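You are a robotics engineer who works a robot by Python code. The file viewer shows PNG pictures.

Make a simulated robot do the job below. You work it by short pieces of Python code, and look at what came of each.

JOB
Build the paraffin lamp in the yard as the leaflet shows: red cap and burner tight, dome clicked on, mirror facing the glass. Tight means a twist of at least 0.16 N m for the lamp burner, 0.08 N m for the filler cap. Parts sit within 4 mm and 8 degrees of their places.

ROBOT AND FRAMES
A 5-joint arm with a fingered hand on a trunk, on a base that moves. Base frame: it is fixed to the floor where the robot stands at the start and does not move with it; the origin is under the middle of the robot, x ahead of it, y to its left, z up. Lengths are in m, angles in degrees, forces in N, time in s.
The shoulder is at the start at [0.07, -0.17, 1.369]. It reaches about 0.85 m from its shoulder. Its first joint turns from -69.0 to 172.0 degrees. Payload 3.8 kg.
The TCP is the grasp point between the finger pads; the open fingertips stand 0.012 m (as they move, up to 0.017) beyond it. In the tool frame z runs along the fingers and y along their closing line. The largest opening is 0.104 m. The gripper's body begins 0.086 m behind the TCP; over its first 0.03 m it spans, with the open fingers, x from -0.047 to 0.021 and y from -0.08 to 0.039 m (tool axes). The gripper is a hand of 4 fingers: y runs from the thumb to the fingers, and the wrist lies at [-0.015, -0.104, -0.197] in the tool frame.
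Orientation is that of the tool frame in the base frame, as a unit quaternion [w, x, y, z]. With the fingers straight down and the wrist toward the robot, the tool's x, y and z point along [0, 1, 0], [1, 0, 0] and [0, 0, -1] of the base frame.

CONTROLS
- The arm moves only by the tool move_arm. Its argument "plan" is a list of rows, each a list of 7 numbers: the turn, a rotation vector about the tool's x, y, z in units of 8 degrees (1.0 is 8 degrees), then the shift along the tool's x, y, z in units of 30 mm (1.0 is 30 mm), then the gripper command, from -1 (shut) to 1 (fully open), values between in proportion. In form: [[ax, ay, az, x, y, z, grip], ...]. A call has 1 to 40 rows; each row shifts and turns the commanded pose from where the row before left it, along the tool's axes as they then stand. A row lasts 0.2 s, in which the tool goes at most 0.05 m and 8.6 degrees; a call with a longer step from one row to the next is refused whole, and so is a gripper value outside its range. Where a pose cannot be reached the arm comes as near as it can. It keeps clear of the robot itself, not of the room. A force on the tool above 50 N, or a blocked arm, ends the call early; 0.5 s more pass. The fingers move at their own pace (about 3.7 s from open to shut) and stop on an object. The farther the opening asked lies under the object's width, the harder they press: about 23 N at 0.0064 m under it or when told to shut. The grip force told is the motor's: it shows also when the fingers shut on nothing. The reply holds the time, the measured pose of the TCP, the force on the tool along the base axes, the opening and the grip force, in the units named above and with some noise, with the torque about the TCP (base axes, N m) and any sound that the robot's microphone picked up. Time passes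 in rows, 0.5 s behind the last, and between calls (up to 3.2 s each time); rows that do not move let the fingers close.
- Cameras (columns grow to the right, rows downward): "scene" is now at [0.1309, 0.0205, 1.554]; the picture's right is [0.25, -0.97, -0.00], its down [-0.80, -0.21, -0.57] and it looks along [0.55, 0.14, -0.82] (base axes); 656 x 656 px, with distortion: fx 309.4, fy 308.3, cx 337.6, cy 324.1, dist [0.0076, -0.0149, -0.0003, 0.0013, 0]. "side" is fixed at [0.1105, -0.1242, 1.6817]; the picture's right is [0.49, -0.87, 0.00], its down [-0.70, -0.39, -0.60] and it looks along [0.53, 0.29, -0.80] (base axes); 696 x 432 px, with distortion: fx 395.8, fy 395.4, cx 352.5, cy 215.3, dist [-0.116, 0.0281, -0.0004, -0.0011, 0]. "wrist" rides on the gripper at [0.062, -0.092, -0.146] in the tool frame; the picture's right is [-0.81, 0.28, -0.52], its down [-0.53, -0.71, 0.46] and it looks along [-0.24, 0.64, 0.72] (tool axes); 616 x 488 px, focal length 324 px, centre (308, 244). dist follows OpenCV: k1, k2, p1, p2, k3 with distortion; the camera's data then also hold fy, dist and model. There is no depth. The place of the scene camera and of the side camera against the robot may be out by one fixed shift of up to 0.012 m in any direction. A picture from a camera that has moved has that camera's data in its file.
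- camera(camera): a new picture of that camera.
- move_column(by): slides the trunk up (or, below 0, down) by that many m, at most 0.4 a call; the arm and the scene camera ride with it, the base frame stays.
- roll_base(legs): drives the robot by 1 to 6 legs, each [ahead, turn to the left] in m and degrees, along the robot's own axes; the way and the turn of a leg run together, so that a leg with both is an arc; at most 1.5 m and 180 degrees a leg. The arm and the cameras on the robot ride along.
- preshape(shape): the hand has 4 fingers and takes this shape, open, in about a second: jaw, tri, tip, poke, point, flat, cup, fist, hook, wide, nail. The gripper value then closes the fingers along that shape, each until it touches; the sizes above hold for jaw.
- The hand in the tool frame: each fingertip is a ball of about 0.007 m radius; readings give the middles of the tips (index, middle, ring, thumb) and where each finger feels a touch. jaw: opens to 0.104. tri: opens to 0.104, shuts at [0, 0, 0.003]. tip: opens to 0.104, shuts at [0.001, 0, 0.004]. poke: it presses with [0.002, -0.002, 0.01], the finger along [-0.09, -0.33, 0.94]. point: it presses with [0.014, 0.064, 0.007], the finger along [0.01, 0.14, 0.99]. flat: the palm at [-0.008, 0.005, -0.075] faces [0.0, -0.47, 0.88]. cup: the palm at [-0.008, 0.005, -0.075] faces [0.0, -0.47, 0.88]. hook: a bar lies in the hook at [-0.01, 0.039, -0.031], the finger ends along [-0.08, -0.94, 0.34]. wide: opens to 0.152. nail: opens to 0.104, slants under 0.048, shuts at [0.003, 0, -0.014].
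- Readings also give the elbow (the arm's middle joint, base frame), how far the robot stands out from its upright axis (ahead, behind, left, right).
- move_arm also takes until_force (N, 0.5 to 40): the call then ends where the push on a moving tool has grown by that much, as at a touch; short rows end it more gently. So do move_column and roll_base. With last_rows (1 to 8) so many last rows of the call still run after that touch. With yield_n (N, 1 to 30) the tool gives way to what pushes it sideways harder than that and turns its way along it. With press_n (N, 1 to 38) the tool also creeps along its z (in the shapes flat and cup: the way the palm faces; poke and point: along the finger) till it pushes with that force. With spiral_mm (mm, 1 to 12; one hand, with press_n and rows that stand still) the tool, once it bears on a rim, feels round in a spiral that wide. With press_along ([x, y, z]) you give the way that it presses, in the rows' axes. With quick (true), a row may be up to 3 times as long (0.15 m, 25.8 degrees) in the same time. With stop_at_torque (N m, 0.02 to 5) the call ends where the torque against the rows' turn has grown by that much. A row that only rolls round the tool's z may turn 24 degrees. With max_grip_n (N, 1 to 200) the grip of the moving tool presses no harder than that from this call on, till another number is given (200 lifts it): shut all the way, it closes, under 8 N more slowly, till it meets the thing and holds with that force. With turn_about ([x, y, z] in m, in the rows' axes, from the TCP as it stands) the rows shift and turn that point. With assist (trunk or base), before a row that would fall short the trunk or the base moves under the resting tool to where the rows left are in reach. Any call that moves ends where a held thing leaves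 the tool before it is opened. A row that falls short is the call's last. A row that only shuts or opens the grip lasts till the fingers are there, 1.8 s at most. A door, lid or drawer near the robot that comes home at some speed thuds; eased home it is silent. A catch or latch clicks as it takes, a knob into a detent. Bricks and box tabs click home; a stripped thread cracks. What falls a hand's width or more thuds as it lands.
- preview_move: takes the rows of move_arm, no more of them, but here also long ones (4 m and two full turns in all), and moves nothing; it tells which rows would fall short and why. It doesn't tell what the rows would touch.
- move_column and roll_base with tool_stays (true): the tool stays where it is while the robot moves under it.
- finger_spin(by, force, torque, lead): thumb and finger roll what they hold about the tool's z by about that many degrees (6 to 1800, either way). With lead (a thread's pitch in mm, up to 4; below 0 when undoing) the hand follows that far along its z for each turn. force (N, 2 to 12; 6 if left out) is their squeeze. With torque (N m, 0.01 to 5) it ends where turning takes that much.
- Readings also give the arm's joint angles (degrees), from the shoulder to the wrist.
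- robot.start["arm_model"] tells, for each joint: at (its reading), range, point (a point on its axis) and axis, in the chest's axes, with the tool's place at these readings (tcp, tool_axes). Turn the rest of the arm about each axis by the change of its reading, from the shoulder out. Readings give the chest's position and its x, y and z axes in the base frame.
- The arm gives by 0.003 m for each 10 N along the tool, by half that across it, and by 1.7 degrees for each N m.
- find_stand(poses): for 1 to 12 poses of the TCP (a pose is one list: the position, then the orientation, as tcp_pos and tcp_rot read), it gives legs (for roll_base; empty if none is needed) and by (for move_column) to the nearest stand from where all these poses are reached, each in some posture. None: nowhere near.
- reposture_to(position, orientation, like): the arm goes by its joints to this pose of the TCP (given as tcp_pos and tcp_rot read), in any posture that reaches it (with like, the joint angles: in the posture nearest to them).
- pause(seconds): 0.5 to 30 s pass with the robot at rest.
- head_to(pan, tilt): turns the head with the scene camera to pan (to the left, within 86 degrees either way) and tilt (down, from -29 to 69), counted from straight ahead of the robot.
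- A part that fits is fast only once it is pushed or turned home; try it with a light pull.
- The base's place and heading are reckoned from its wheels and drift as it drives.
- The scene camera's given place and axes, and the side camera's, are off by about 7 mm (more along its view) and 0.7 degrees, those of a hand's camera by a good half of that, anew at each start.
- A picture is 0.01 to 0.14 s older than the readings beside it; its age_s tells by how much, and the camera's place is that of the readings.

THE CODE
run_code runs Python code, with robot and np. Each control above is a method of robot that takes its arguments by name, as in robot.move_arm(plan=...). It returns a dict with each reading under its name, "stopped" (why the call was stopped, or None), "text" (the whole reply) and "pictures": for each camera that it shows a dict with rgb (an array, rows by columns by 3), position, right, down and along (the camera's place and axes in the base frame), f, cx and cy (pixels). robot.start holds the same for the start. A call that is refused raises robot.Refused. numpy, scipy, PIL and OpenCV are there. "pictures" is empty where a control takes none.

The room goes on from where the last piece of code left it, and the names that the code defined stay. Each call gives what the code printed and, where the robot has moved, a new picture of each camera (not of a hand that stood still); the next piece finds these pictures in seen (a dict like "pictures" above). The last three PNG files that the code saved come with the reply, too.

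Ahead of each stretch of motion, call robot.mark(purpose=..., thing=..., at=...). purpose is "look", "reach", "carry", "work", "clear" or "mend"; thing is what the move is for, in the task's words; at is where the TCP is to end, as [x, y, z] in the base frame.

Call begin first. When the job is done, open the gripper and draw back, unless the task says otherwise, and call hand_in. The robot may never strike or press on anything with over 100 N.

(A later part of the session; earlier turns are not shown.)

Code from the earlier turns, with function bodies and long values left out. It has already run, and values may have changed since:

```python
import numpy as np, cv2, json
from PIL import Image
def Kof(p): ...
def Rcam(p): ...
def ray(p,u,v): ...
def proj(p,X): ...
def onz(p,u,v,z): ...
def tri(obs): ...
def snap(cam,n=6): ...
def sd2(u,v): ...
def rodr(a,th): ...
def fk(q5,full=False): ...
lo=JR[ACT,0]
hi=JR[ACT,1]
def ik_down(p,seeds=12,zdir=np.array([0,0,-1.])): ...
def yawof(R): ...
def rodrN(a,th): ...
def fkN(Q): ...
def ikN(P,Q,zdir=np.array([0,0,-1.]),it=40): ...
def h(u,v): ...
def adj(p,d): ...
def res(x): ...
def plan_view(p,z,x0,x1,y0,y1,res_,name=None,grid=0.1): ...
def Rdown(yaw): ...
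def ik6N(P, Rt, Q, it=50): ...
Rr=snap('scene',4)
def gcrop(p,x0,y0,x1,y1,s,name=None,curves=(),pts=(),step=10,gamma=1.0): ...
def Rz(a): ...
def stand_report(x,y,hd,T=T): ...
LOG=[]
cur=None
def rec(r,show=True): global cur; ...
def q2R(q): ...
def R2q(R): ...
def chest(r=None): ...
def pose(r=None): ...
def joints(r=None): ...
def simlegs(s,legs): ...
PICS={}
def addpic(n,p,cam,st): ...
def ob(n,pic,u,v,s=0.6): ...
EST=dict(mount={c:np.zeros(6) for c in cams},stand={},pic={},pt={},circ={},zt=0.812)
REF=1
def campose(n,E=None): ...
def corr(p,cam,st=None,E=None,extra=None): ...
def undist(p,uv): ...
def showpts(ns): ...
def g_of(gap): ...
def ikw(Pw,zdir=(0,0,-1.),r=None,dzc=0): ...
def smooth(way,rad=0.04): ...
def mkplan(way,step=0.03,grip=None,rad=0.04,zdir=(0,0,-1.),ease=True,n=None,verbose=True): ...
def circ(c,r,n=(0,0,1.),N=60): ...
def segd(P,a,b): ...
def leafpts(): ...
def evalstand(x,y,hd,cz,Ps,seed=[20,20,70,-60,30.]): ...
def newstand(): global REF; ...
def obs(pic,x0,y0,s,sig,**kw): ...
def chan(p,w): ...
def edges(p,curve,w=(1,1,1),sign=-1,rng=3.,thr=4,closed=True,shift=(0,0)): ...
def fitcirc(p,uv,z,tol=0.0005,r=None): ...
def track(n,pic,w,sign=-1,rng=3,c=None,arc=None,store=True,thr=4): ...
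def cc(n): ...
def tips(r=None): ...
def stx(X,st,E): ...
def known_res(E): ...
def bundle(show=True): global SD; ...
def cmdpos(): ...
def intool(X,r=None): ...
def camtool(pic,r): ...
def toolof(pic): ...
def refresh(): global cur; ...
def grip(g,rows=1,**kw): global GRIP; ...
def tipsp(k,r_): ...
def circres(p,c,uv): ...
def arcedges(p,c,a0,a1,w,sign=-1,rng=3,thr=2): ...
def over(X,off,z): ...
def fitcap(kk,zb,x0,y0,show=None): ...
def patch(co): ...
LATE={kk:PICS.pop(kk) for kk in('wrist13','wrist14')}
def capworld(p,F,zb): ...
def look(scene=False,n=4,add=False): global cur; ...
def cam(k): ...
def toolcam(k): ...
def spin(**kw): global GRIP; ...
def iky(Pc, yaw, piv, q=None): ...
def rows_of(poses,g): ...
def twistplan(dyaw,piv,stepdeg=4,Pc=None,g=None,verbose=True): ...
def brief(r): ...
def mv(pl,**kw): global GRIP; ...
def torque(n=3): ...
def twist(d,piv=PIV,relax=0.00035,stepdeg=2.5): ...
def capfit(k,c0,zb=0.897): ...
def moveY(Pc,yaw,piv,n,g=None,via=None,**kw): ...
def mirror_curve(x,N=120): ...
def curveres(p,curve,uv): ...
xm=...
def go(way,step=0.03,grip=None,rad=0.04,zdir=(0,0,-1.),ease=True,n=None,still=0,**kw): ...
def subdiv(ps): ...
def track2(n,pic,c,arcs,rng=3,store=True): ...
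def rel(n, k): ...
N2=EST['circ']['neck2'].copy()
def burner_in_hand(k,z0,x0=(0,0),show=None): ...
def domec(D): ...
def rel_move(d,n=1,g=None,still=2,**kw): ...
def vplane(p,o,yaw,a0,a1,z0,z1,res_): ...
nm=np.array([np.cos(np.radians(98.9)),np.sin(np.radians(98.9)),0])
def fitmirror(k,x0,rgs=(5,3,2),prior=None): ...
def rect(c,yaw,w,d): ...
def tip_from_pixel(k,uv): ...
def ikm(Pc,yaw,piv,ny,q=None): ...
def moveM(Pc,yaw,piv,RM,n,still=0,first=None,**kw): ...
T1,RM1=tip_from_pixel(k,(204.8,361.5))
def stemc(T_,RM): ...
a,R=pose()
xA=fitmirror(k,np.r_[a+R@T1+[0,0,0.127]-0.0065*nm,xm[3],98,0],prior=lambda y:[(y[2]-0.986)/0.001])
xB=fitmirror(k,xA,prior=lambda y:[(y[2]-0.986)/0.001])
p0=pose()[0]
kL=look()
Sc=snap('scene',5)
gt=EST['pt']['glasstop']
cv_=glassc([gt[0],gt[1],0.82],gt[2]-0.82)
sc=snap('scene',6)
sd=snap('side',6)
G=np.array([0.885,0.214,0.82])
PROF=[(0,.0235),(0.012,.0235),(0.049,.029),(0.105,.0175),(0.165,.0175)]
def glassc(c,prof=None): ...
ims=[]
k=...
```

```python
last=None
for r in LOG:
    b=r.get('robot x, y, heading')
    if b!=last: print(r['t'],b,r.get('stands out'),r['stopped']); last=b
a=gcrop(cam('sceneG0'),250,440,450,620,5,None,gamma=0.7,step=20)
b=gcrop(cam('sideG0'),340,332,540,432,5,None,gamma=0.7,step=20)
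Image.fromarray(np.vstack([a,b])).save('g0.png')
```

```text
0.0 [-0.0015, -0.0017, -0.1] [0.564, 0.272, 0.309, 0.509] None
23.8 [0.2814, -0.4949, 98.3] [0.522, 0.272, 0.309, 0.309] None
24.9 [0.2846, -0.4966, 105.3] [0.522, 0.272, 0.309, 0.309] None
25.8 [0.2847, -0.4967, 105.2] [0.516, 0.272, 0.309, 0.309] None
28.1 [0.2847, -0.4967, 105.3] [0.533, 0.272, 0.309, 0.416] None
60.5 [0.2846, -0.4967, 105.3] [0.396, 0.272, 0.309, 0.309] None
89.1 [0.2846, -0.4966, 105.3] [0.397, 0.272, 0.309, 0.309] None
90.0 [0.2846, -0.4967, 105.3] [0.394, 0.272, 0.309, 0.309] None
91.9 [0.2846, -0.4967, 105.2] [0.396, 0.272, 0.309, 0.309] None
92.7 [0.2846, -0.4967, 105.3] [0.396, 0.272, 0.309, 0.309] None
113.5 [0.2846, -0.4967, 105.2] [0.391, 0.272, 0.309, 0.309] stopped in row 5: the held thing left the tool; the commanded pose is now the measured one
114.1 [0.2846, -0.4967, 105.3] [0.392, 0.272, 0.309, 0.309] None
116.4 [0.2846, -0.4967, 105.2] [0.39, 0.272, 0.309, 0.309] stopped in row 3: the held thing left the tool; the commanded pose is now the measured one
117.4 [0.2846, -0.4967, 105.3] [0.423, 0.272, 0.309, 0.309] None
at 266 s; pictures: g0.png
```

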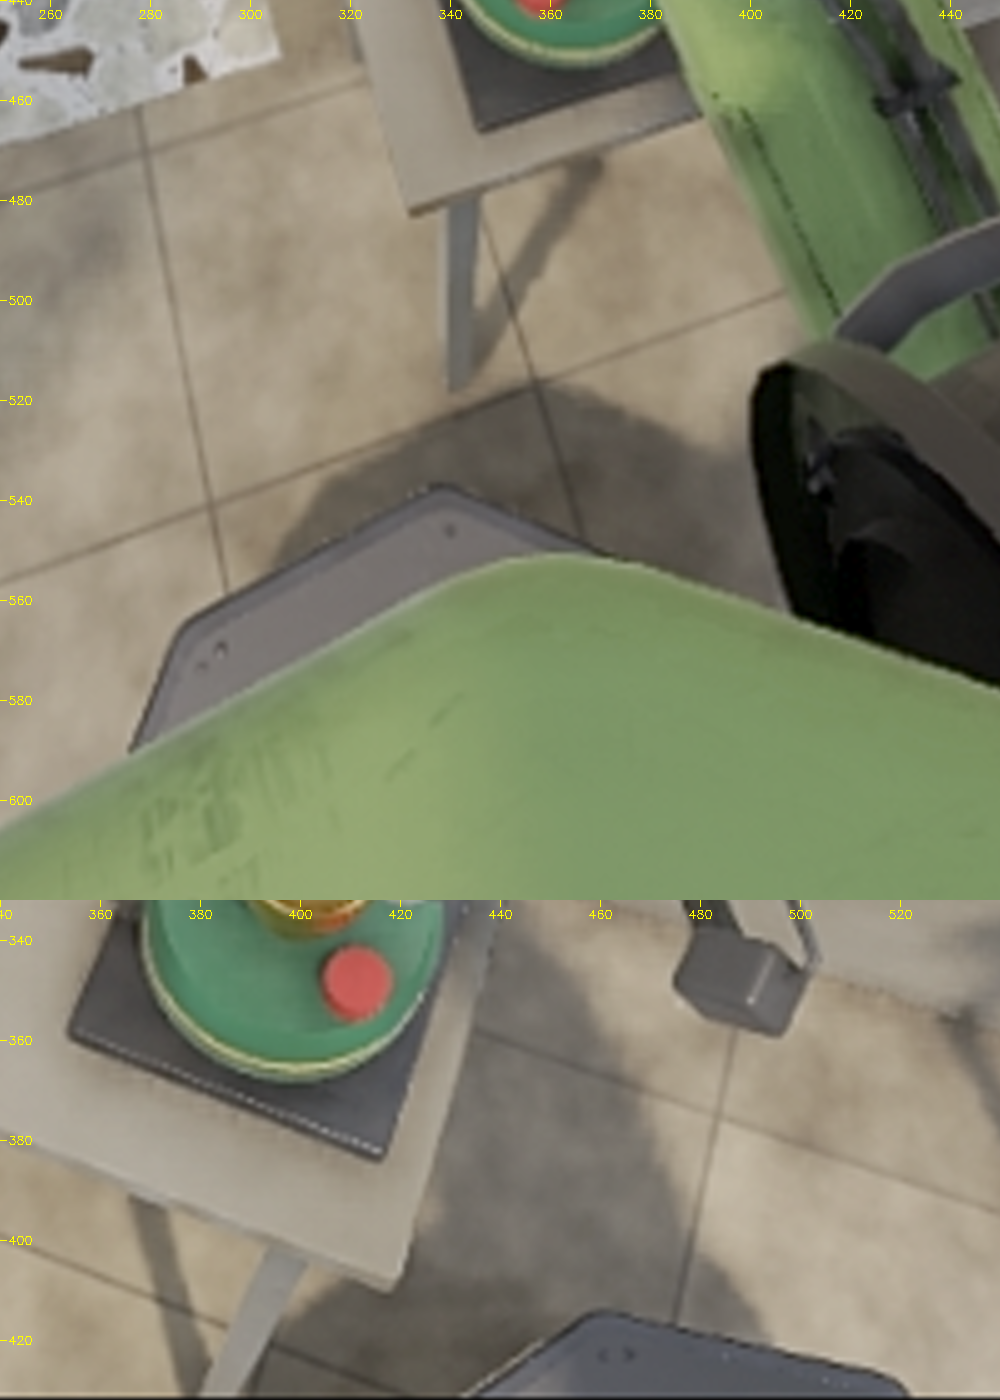

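```python
ps,pd=cam('sceneG0'),cam('sideG0')
B0=np.array([0.2846,-0.4967,0]);
for z in (0.15,0.2,0.25,0.3,0.35):
    f=lambda X:(Rz(-105.3)@(X-B0))[:2].round(3)
    print(z,f(onz(ps,338,536.5,z)),f(onz(pd,461,414,z)),f(onz(ps,286,565,z)),f(onz(pd,517,427,z)))
print('leg',onz(ps,341.5,518,0))
```

```text
0.15 [ 0.257 -0.101] [ 0.079 -0.268] [0.256 0.117] [-0.127 -0.267]
0.2 [ 0.253 -0.099] [ 0.089 -0.257] [0.252 0.111] [-0.11  -0.256]
0.25 [ 0.248 -0.097] [ 0.1   -0.245] [0.247 0.106] [-0.093 -0.245]
0.3 [ 0.244 -0.095] [ 0.11  -0.234] [0.243 0.1  ] [-0.075 -0.233]
0.35 [ 0.24  -0.093] [ 0.121 -0.222] [0.239 0.095] [-0.058 -0.222]
leg [ 0.3431 -0.1416  0.    ]
at 266 s; pictures: none, as the robot has not moved
```

```python
p0,R0=pose()
def ln(a,b,n=40): return np.linspace(np.array(a,float),np.array(b,float),n)
cv=[p0+ln([0,y,0],[0,y,-0.2])@R0.T for y in (0,0.04,0.06,-0.08)]
a=gcrop(pd,360,240,560,380,7,'g0.png',curves=cv,pts=[p0,p0+R0@[0.062,-0.092,-0.146],p0+R0@[-0.015,-0.104,-0.197]],gamma=0.7,step=20)
# wall
cv=[ln([0.651,0.242,.82],[1.14,0.242+0.489*0.1475,.82]),ln(EST['pt']['leafTL'],EST['pt']['leafTR'])]
b=gcrop(pd,310,55,470,235,6,None,curves=cv,gamma=0.7,step=20)
Image.fromarray(b).save('g1.png')
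gcrop(cam('wrist49'),260,240,616,488,4,'g2.png',curves=cv,gamma=0.7,step=20);
```

```text
at 266 s; pictures: g0.png, g1.png, g2.png
```

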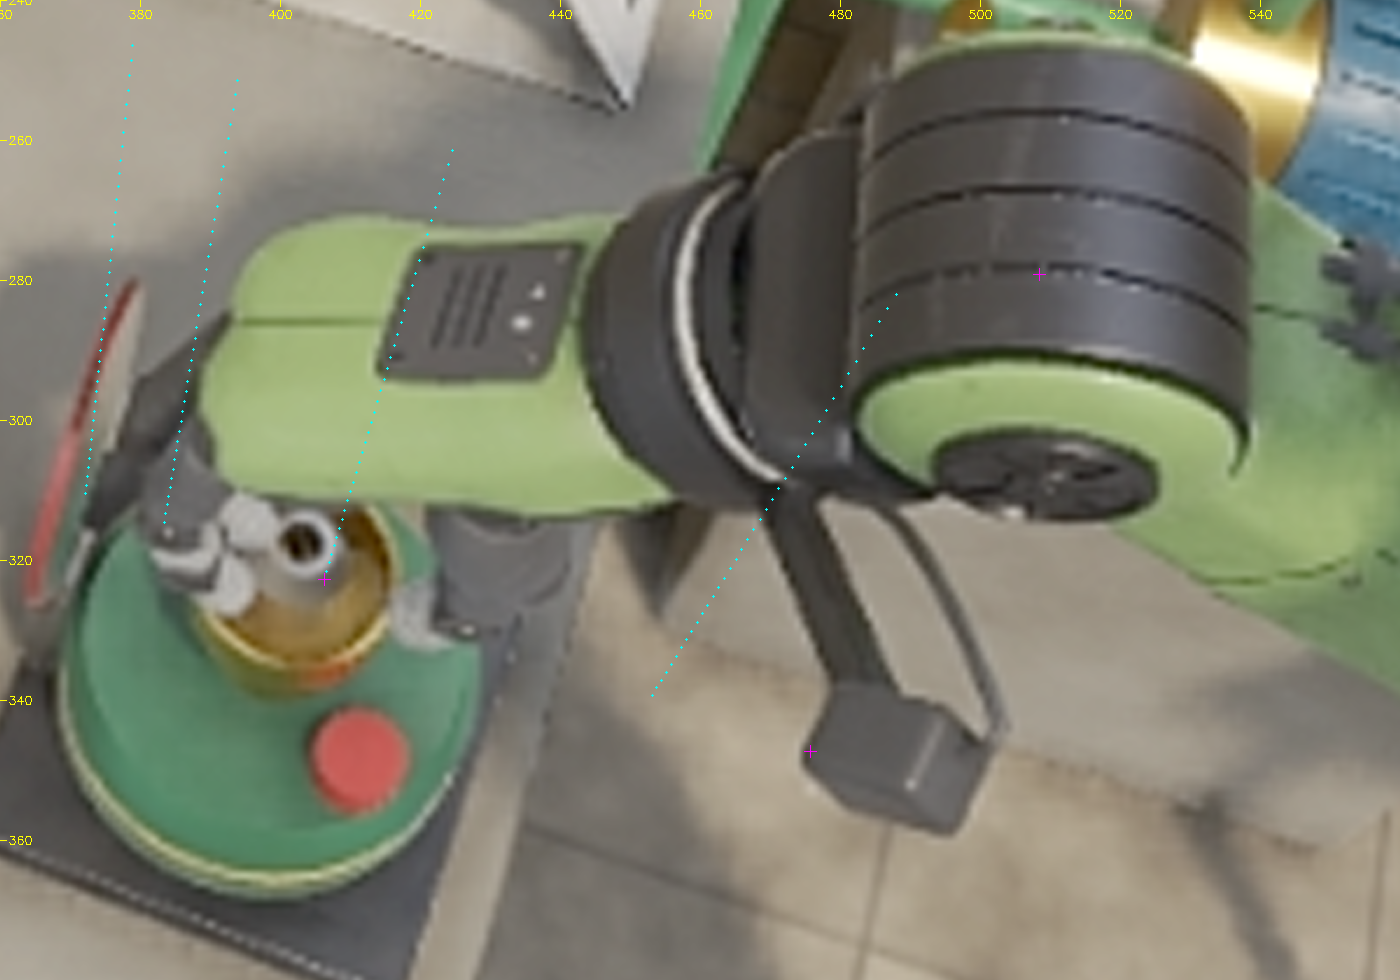

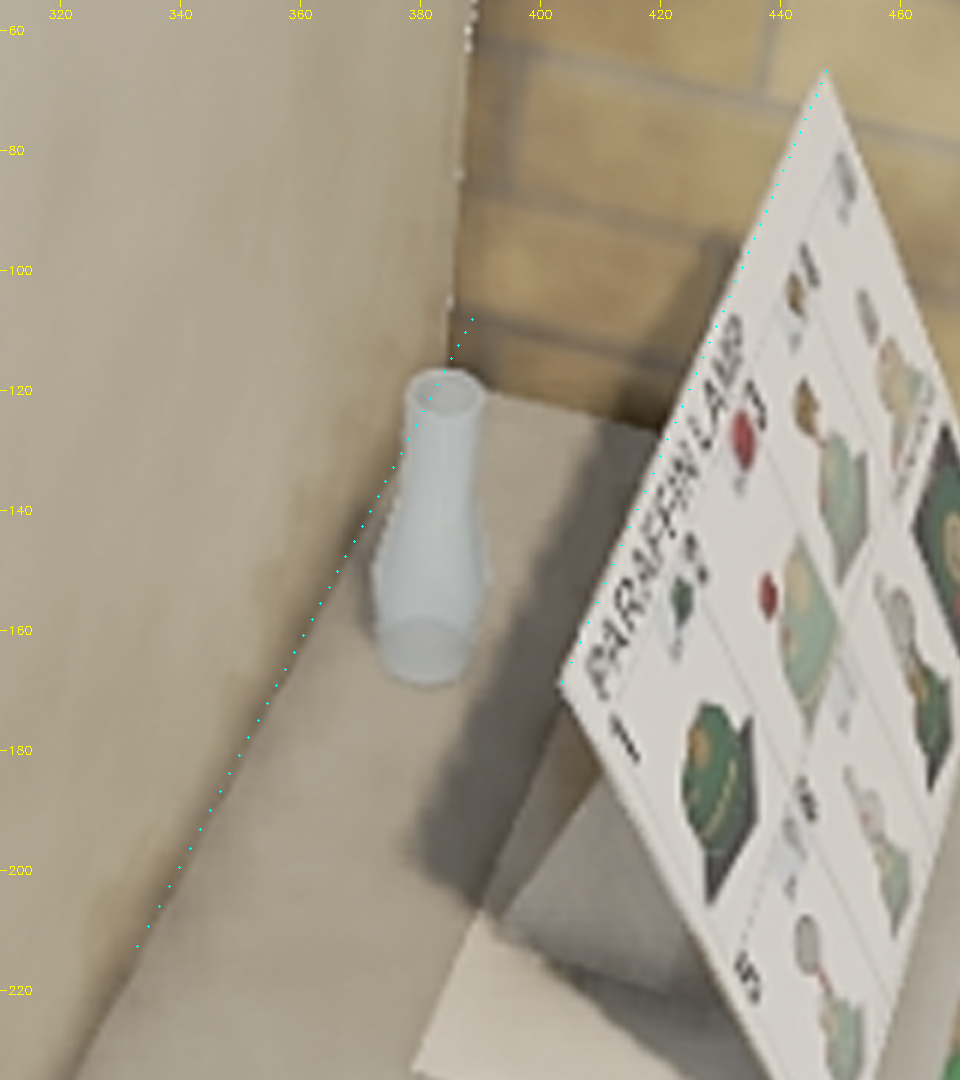

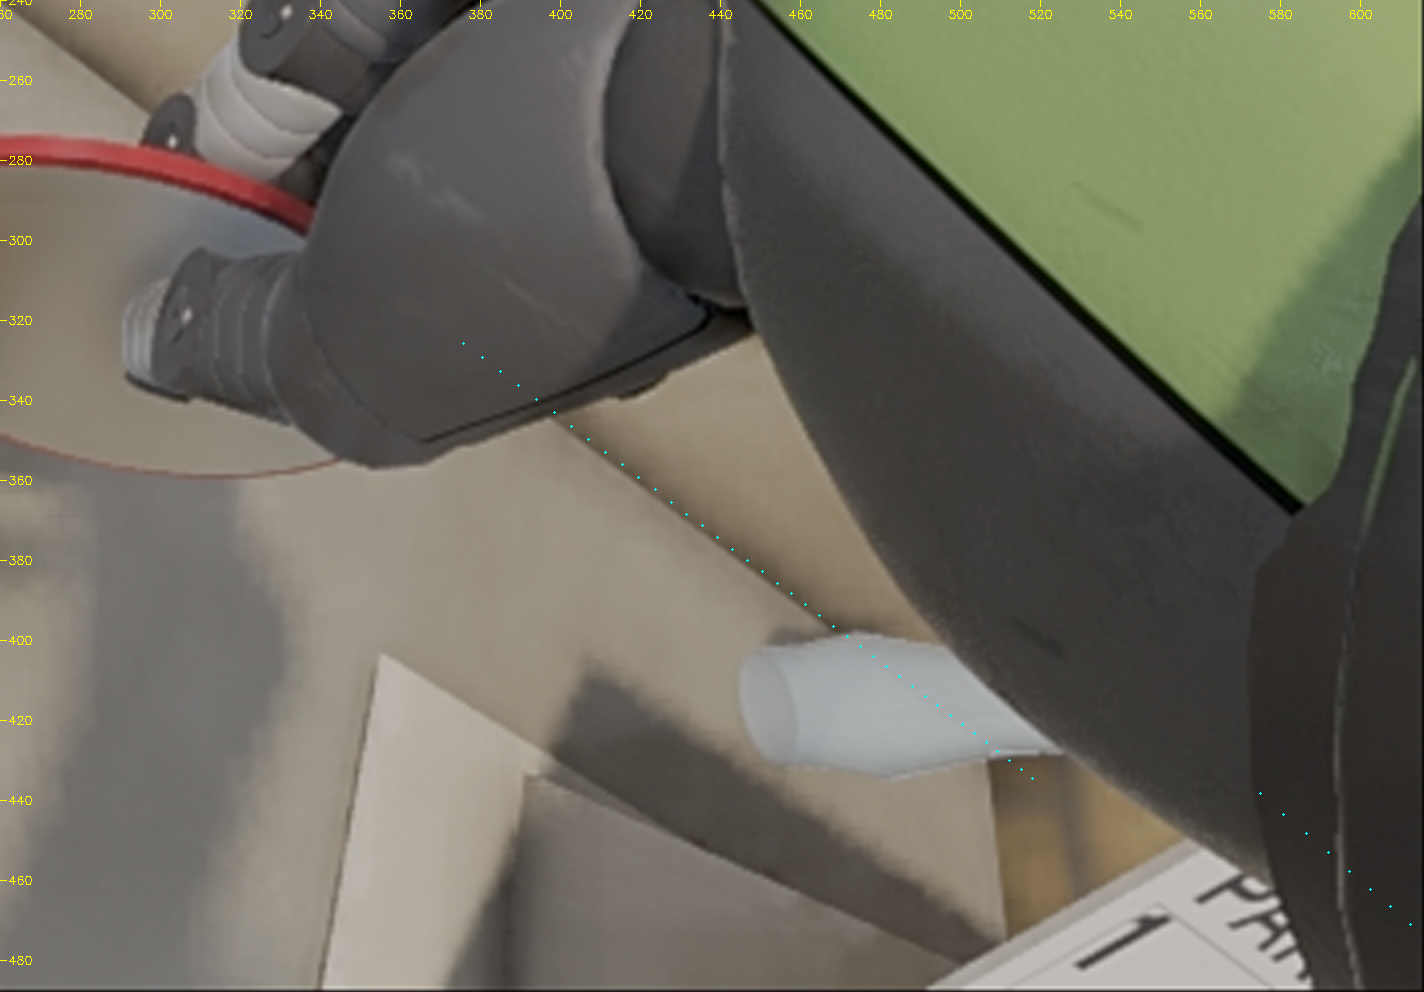

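```python
from scipy.spatial import cKDTree
TLf,BLf,TRf=EST['pt']['leafTL'],EST['pt']['leafBL'],EST['pt']['leafTR']
LPd=np.array([TLf+a*(TRf-TLf)+b*(BLf-TLf) for a in np.linspace(0,1,140) for b in np.linspace(0,1,100)]);LT=cKDTree(LPd)
cr,cd,ca=np.array([-0.81,0.28,-0.52]),np.array([-0.53,-0.71,0.46]),np.array([-0.24,0.64,0.72]);c0=np.array([0.062,-0.092,-0.146])
CAMB=np.array([c0+a*0.018*cr+b*0.018*cd-c*0.03*ca for a in(-1,0,1) for b in(-1,0,1) for c in(0,1)])
Wt=np.array([-0.015,-0.104,-0.197]);rollax=np.array([0,0.6018,0.7986])
HS=[(Wt+rollax*s,r) for s,r in((0,0.045),(0.03,0.036),(0.055,0.036),(0.08,0.036),(0.1,0.034),(0.13,0.034))]+[(np.array([0,-0.04,-0.07]),0.022),(np.array([0,-0.04,-0.03]),0.015)]
def clear(Q,x,y,hd,cz):
    p,R,pts,axs=fkN(Q);cR=Rz(hd);cp=np.array([x,y,cz]);p=p@cR.T+cp;R=cR@R;pts=pts@cR.T+cp
    dc=LT.query(p[:,None]+np.einsum('nij,kj->nki',R,CAMB))[0].min(1)
    dh=(LT.query(p[:,None]+np.einsum('nij,kj->nki',R,np.array([h[0] for h in HS])))[0]-np.array([h[1] for h in HS])).min(1)
    t=np.linspace(0,1,16)[None,:,None]
    df=(LT.query(pts[:,2:3]*(1-t)+pts[:,3:4]*t)[0]-0.055+0.012*t[:,:,0]).min(1)
    return dc,dh,df
LEG=np.array([0.343,-0.135]);LEG2=np.array([0.73,-0.753])
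Pg=np.array([[0.885,0.214,0.962],[0.885,0.214,1.03]]);Pl=np.array([[0.407,-0.071,1.078],[0.407,-0.071,1.135]])
out=[]
for x in np.arange(0.42,0.60,0.02):
  for y in np.arange(-0.50,-0.35,0.02):
    if np.hypot(*(LEG-[x,y]))<0.34 or np.hypot(*(LEG2-[x,y]))<0.35: continue
    for hd in range(85,131,5):
      for cz in (1.449,1.485):
        Ps=np.r_[Pg,Pl];Q,ok,yw,pts=ikN((Ps-[x,y,cz])@Rz(hd),np.tile([20,20,70,-60,30.],(4,1)),it=25)
        mg=np.minimum(Q-lo,hi-Q).min(1)
        if ok.all() and Q[:,2].min()>20:
            dc,dh,df=clear(Q,x,y,hd,cz);out.append((min(dc.min(),dh.min(),df.min()),x,y,hd,cz,dc[0],dh[0],df[0],yw[0]+hd,yw[2]+hd,mg.min(),Q[0,2]))
out.sort(reverse=True);print(len(out))
for o in out[:25]: print(np.round(o,3).tolist())
```

```text
43
[0.075, 0.52, -0.46, 125.0, 1.485, 0.174, 0.078, 0.075, -0.157, 130.416, 1.371, 23.01]
[0.066, 0.54, -0.42, 120.0, 1.485, 0.187, 0.084, 0.066, -8.447, 142.786, 2.169, 43.052]
[0.062, 0.52, -0.44, 120.0, 1.485, 0.168, 0.075, 0.062, 3.375, 135.814, 1.912, 40.417]
[0.06, 0.5, -0.46, 120.0, 1.485, 0.152, 0.065, 0.06, 13.097, 129.268, 1.877, 32.992]
[0.057, 0.54, -0.44, 120.0, 1.485, 0.162, 0.071, 0.057, 7.121, 140.106, 4.634, 46.805]
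[0.057, 0.52, -0.46, 120.0, 1.485, 0.149, 0.064, 0.057, 14.557, 133.347, 4.294, 39.068]
[0.056, 0.54, -0.44, 120.0, 1.449, 0.185, 0.083, 0.056, -7.376, 142.502, 1.171, 45.306]
[0.056, 0.5, -0.48, 120.0, 1.485, 0.133, 0.056, 0.056, 23.119, 126.919, 4.481, 27.297]
[0.055, 0.52, -0.46, 120.0, 1.449, 0.168, 0.075, 0.055, 3.251, 134.872, 0.667, 41.616]
[0.055, 0.48, -0.5, 120.0, 1.449, 0.132, 0.056, 0.055, 23.748, 120.747, 1.432, 20.837]
[0.055, 0.5, -0.48, 120.0, 1.449, 0.152, 0.066, 0.055, 12.7, 127.68, 0.775, 34.164]
[0.054, 0.46, -0.46, 115.0, 1.485, 0.13, 0.054, 0.054, 25.036, 123.701, 0.397, 27.962]
[0.052, 0.48, -0.46, 115.0, 1.485, 0.129, 0.054, 0.052, 25.583, 127.992, 2.536, 35.249]
[0.051, 0.56, -0.44, 120.0, 1.485, 0.152, 0.065, 0.051, 12.925, 144.455, 2.625, 53.25]
[0.05, 0.5, -0.44, 115.0, 1.485, 0.138, 0.058, 0.05, 20.58, 134.566, 2.437, 47.244]
[0.049, 0.56, -0.44, 120.0, 1.449, 0.177, 0.08, 0.049, -1.974, 147.221, 2.404, 52.305]
[0.049, 0.5, -0.46, 115.0, 1.485, 0.125, 0.052, 0.049, 27.458, 132.367, 4.922, 41.277]
[0.048, 0.48, -0.48, 115.0, 1.449, 0.131, 0.055, 0.048, 24.605, 127.129, 1.628, 36.241]
[0.047, 0.48, -0.5, 115.0, 1.449, 0.116, 0.047, 0.047, 32.579, 124.765, 4.601, 26.174]
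[0.046, 0.52, -0.44, 115.0, 1.485, 0.131, 0.055, 0.046, 24.428, 139.241, 2.002, 52.383]
[0.046, 0.48, -0.48, 115.0, 1.485, 0.115, 0.046, 0.05, 33.384, 125.931, 5.242, 24.451]
[0.046, 0.52, -0.46, 115.0, 1.485, 0.12, 0.049, 0.046, 30.286, 136.815, 4.643, 46.479]
[0.045, 0.5, -0.48, 115.0, 1.485, 0.114, 0.045, 0.047, 33.925, 130.165, 7.569, 32.469]
[0.045, 0.5, -0.46, 115.0, 1.449, 0.141, 0.06, 0.045, 18.911, 134.37, 1.408, 47.663]
[0.045, 0.44, -0.48, 110.0, 1.449, 0.113, 0.045, 0.047, 34.166, 121.618, 0.456, 23.345]
at 266 s; pictures: none, as the robot has not moved
```

```python
WP=np.array([0.651,0.244,0]);WN=np.array([-0.146,0.9893,0])
FING=np.array([[a,0.053,-0.03] for a in(-0.02,0.024)]+[[0.024,0.04,-0.08],[-0.047,0.04,-0.07]])
def wallc(Q,x,y,hd,cz):
    p,R,pts,axs=fkN(Q);cR=Rz(hd);cp=np.array([x,y,cz]);p=p@cR.T+cp;R=cR@R
    f=lambda S:((WP-(p[:,None]+np.einsum('nij,kj->nki',R,S)))@WN).min(1)
    return f(CAMB),f(FING)
out=[]
Pg=np.array([[0.885,0.214,0.962],[0.885,0.214,1.015],[0.75,0.185,1.04],[0.6,0.15,1.08]])
for x in np.arange(0.44,0.56,0.01):
  for y in np.arange(-0.51,-0.40,0.01):
    if np.hypot(*(LEG-[x,y]))<0.345 or np.hypot(*(LEG2-[x,y]))<0.35: continue
    for hd in np.arange(102,121,2.):
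      for cz in (1.485,):
        Ps=np.r_[Pg,Pl];Q,ok,yw,pts=ikN((Ps-[x,y,cz])@Rz(hd),np.tile([20,20,70,-60,30.],(len(Ps),1)),it=20)
        mg=np.minimum(Q-lo,hi-Q).min(1)
        if ok.all() and Q[:,2].min()>28 and mg.min()>3:
            dc,dh,df=clear(Q,x,y,hd,cz);wc,wf=wallc(Q,x,y,hd,cz)
            out.append((min(dc.min(),dh.min(),df.min(),wc.min()),x,y,hd,dc.min(),dh.min(),df.min(),wc.min(),wf.min(),yw[0]+hd,yw[1]+hd,yw[-2]+hd,mg.min(),Q[0,2],*Q[-1]))
out.sort(reverse=True);print(len(out))
for o in out[:30]: print(np.round(o[:9],3).tolist(),np.round(o[9:]).tolist())
```

```text
90
[0.024, 0.5, -0.48, 110.0, 0.098, 0.038, 0.042, 0.024, 0.014] [43.0, 35.0, 134.0, 4.0, 32.0, 1.0, -19.0, 133.0, -102.0, -33.0]
[0.023, 0.48, -0.47, 108.0, 0.099, 0.038, 0.043, 0.023, 0.014] [42.0, 34.0, 132.0, 3.0, 31.0, -1.0, -20.0, 136.0, -103.0, -34.0]
[0.022, 0.49, -0.48, 110.0, 0.099, 0.038, 0.043, 0.022, 0.014] [42.0, 34.0, 132.0, 5.0, 29.0, 1.0, -18.0, 134.0, -102.0, -30.0]
[0.018, 0.51, -0.48, 112.0, 0.102, 0.04, 0.043, 0.018, 0.015] [40.0, 32.0, 135.0, 5.0, 36.0, 1.0, -18.0, 133.0, -102.0, -31.0]
[0.017, 0.49, -0.47, 110.0, 0.103, 0.04, 0.044, 0.017, 0.016] [40.0, 31.0, 133.0, 4.0, 35.0, -1.0, -19.0, 136.0, -102.0, -32.0]
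[0.016, 0.47, -0.46, 108.0, 0.105, 0.041, 0.044, 0.016, 0.016] [39.0, 31.0, 130.0, 4.0, 34.0, -3.0, -19.0, 138.0, -103.0, -33.0]
[0.016, 0.5, -0.48, 112.0, 0.103, 0.04, 0.044, 0.016, 0.016] [40.0, 30.0, 132.0, 6.0, 33.0, 1.0, -17.0, 134.0, -102.0, -29.0]
[0.015, 0.48, -0.47, 110.0, 0.105, 0.041, 0.045, 0.015, 0.016] [39.0, 30.0, 130.0, 6.0, 32.0, -2.0, -17.0, 137.0, -102.0, -30.0]
[0.014, 0.46, -0.46, 108.0, 0.106, 0.041, 0.045, 0.014, 0.017] [38.0, 30.0, 128.0, 5.0, 30.0, -4.0, -18.0, 139.0, -102.0, -30.0]
[0.013, 0.49, -0.48, 112.0, 0.105, 0.041, 0.045, 0.013, 0.016] [39.0, 29.0, 130.0, 8.0, 29.0, -0.0, -15.0, 136.0, -101.0, -26.0]
[0.013, 0.51, -0.47, 112.0, 0.106, 0.042, 0.043, 0.013, 0.017] [38.0, 29.0, 136.0, 4.0, 41.0, 0.0, -19.0, 134.0, -102.0, -33.0]
[0.012, 0.49, -0.46, 110.0, 0.107, 0.042, 0.043, 0.012, 0.017] [37.0, 28.0, 134.0, 3.0, 40.0, -2.0, -20.0, 137.0, -103.0, -35.0]
[0.01, 0.5, -0.47, 112.0, 0.108, 0.043, 0.044, 0.01, 0.017] [37.0, 28.0, 133.0, 5.0, 38.0, -1.0, -18.0, 136.0, -102.0, -31.0]
[0.009, 0.48, -0.46, 110.0, 0.109, 0.043, 0.045, 0.009, 0.018] [36.0, 27.0, 131.0, 5.0, 38.0, -3.0, -18.0, 138.0, -102.0, -32.0]
[0.008, 0.51, -0.48, 114.0, 0.109, 0.043, 0.045, 0.008, 0.018] [37.0, 27.0, 133.0, 7.0, 36.0, 1.0, -16.0, 134.0, -101.0, -27.0]
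[0.007, 0.49, -0.47, 112.0, 0.11, 0.043, 0.045, 0.007, 0.018] [36.0, 26.0, 131.0, 7.0, 35.0, -2.0, -16.0, 137.0, -102.0, -28.0]
[0.006, 0.47, -0.46, 110.0, 0.111, 0.044, 0.046, 0.006, 0.018] [35.0, 26.0, 129.0, 5.0, 34.0, -4.0, -17.0, 139.0, -102.0, -29.0]
[0.005, 0.5, -0.48, 114.0, 0.11, 0.044, 0.046, 0.005, 0.018] [36.0, 25.0, 131.0, 8.0, 33.0, -0.0, -14.0, 136.0, -101.0, -24.0]
[0.004, 0.48, -0.47, 112.0, 0.111, 0.044, 0.047, 0.004, 0.018] [35.0, 25.0, 129.0, 6.0, 32.0, -2.0, -15.0, 138.0, -101.0, -25.0]
[0.004, 0.52, -0.47, 114.0, 0.111, 0.044, 0.044, 0.004, 0.018] [35.0, 25.0, 136.0, 5.0, 43.0, 0.0, -18.0, 134.0, -102.0, -31.0]
[0.004, 0.46, -0.46, 110.0, 0.112, 0.045, 0.047, 0.004, 0.019] [35.0, 25.0, 127.0, 3.0, 31.0, -5.0, -15.0, 141.0, -102.0, -26.0]
[0.003, 0.5, -0.46, 112.0, 0.113, 0.045, 0.044, 0.003, 0.019] [35.0, 25.0, 135.0, 4.0, 43.0, -2.0, -19.0, 137.0, -102.0, -33.0]
[0.003, 0.49, -0.48, 114.0, 0.111, 0.044, 0.047, 0.003, 0.018] [35.0, 24.0, 129.0, 7.0, 29.0, -1.0, -13.0, 137.0, -101.0, -21.0]
[0.002, 0.47, -0.47, 112.0, 0.112, 0.044, 0.048, 0.002, 0.019] [35.0, 24.0, 127.0, 5.0, 28.0, -3.0, -13.0, 139.0, -101.0, -22.0]
[0.001, 0.51, -0.47, 114.0, 0.113, 0.045, 0.045, 0.001, 0.019] [34.0, 24.0, 134.0, 6.0, 41.0, -1.0, -17.0, 136.0, -102.0, -29.0]
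[-0.0, 0.49, -0.46, 112.0, 0.115, 0.046, 0.045, -0.0, 0.02] [33.0, 23.0, 132.0, 5.0, 40.0, -3.0, -18.0, 138.0, -102.0, -30.0]
[-0.002, 0.5, -0.47, 114.0, 0.116, 0.046, 0.046, -0.002, 0.02] [33.0, 22.0, 132.0, 7.0, 38.0, -1.0, -15.0, 137.0, -102.0, -26.0]
[-0.003, 0.52, -0.46, 114.0, 0.116, 0.046, 0.044, -0.003, 0.02] [33.0, 22.0, 138.0, 3.0, 47.0, -1.0, -20.0, 136.0, -103.0, -34.0]
[-0.003, 0.48, -0.46, 112.0, 0.117, 0.047, 0.047, -0.003, 0.02] [32.0, 22.0, 130.0, 4.0, 37.0, -4.0, -16.0, 140.0, -102.0, -27.0]
[-0.004, 0.51, -0.48, 116.0, 0.116, 0.047, 0.047, -0.004, 0.02] [33.0, 21.0, 132.0, 8.0, 35.0, -0.0, -13.0, 136.0, -101.0, -22.0]
at 266 s; pictures: none, as the robot has not moved
```

```python
print('leg2',onz(pd,563,420,0))
legs=[[0,80.3],[-0.2215,0],[0,-77.1]]
e=simlegs((0.2846,-0.4967,105.3),legs);print(e)
p0,R0=pose();rel=Rz(-105.3)@(p0-[0.2846,-0.4967,0]);pe=Rz(e[2])@rel+[e[0],e[1],0.036];print(pe)
HAND0=(p0.copy(),R0.copy())
robot.mark(purpose='reach',thing='glass chimney',at=pe.round(3).tolist())
r=rec(robot.move_column(by=0.036),False);brief(r)
r=rec(robot.roll_base(legs=legs),False);brief(r);print(r['text'])
```

```text
leg2 [ 0.7348 -0.7517  0.    ]
(np.float64(0.5050428690959756), np.float64(-0.47508538770334835), 108.5)
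[ 0.5592 -0.0623  1.098 ]
t 266.7 p [ 0.3621 -0.0861  1.0985] yaw 98.1 F [0.2, 0.2, -0.6] T [0.02, 0.01, 0.04] gap 0.03 gf 0.0 tips [[0.0084, 0.0211, 0.0032], [0.0002, -0.0231, 0.0033]] touch None None []
t 275.0 p [ 0.5571 -0.0597  1.0962] yaw 100.8 F [1.1, 0.0, -0.1] T [0.02, -0.02, 0.0] gap 0.03 gf 0.0 tips [[0.0084, 0.0211, 0.0032], [0.0002, -0.0231, 0.0033]] touch None None []
t: 275.0
tcp_pos: [0.5571, -0.0597, 1.0962]
tcp_rot: [0.0, -0.094, 0.996, 0.0]
wrist_force: [1.1, 0.0, -0.1]
ft_torque: [0.02, -0.02, 0.0]
finger_gap: 0.03
gripper_force: 0.0
shape: tri
fingertips: [[0.0084, 0.0211, 0.0032], [-0.0089, 0.0222, 0.0044], [-0.0242, -0.0063, -0.0559], [0.0002, -0.0231, 0.0033]]
joint angles: [-13.3, 6.9, 0.0, 140.1, 0.0, -90.1, 11.0]
elbow: [0.6914, -0.3855, 1.1514]
trunk travel left (down, up): [-0.938, 0.002]
robot x, y, heading: [0.4931, -0.4729, 108.0]
stands out: [0.43, 0.272, 0.309, 0.309]
chest position: [0.496, -0.4699, 1.4843]
chest axes: [[-0.3108, 0.9505, 0.0001], [-0.9505, -0.3108, 0.0002], [0.0003, -0.0001, 1.0]]
head pan, tilt: [-25.0, 50.0]
at 275 s; pictures: scene, wrist, side
```

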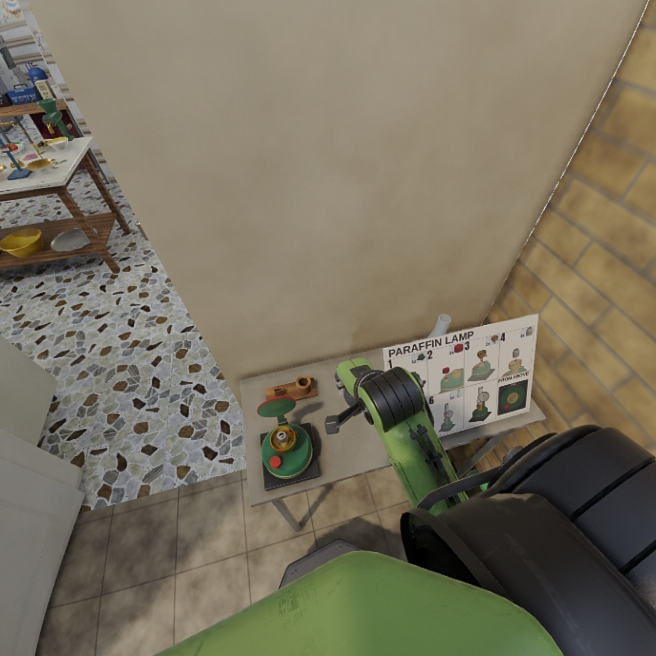

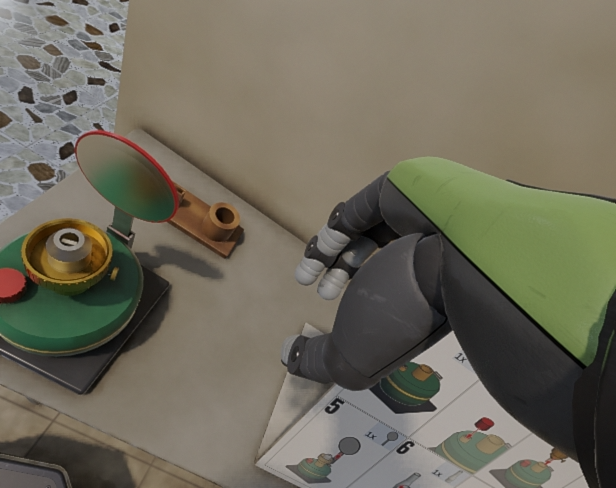

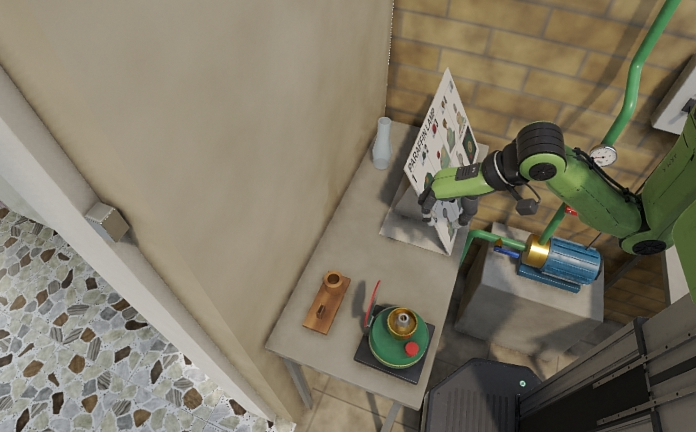

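```python
k=look();sc=snap('scene',6);LATE['sceneG1']=(sc,'scene',REF);sd=snap('side',6);LATE['sideG1']=(sd,'side',0)
def lampc(n): return [circ([n[0],n[1],z],r) for z,r in((0.9535,0.029),(0.9705,0.0095),(0.8956,0.0559))]
nm=['leafTL','leafTR','leafBL','tabNR','tabFR','glasstop','plateNR','plateFR','plateNL','plateFL','woodNL','woodFR','leafbaseNL']
gcrop(cam('sceneG1'),230,300,560,520,4.5,'g0.png',curves=lampc(N2)+glassc(G)[-1:],pts=[EST['pt'][n] for n in nm],step=20)
gcrop(cam('sceneG0'),290,270,620,490,4.5,'g1.png',curves=lampc(N2)+glassc(G)[-1:],pts=[EST['pt'][n] for n in nm],step=20)
gcrop(cam(k),0,120,330,480,3.5,'g2.png',curves=lampc(N2),pts=[EST['pt'][n] for n in nm],step=20);
```

```text
wrist56 tool [ 0.5566 -0.0599  1.0965] z [ 0.0002 -0.0001 -1.    ] yaw 100.8
at 275 s; pictures: g0.png, g1.png, g2.png
```

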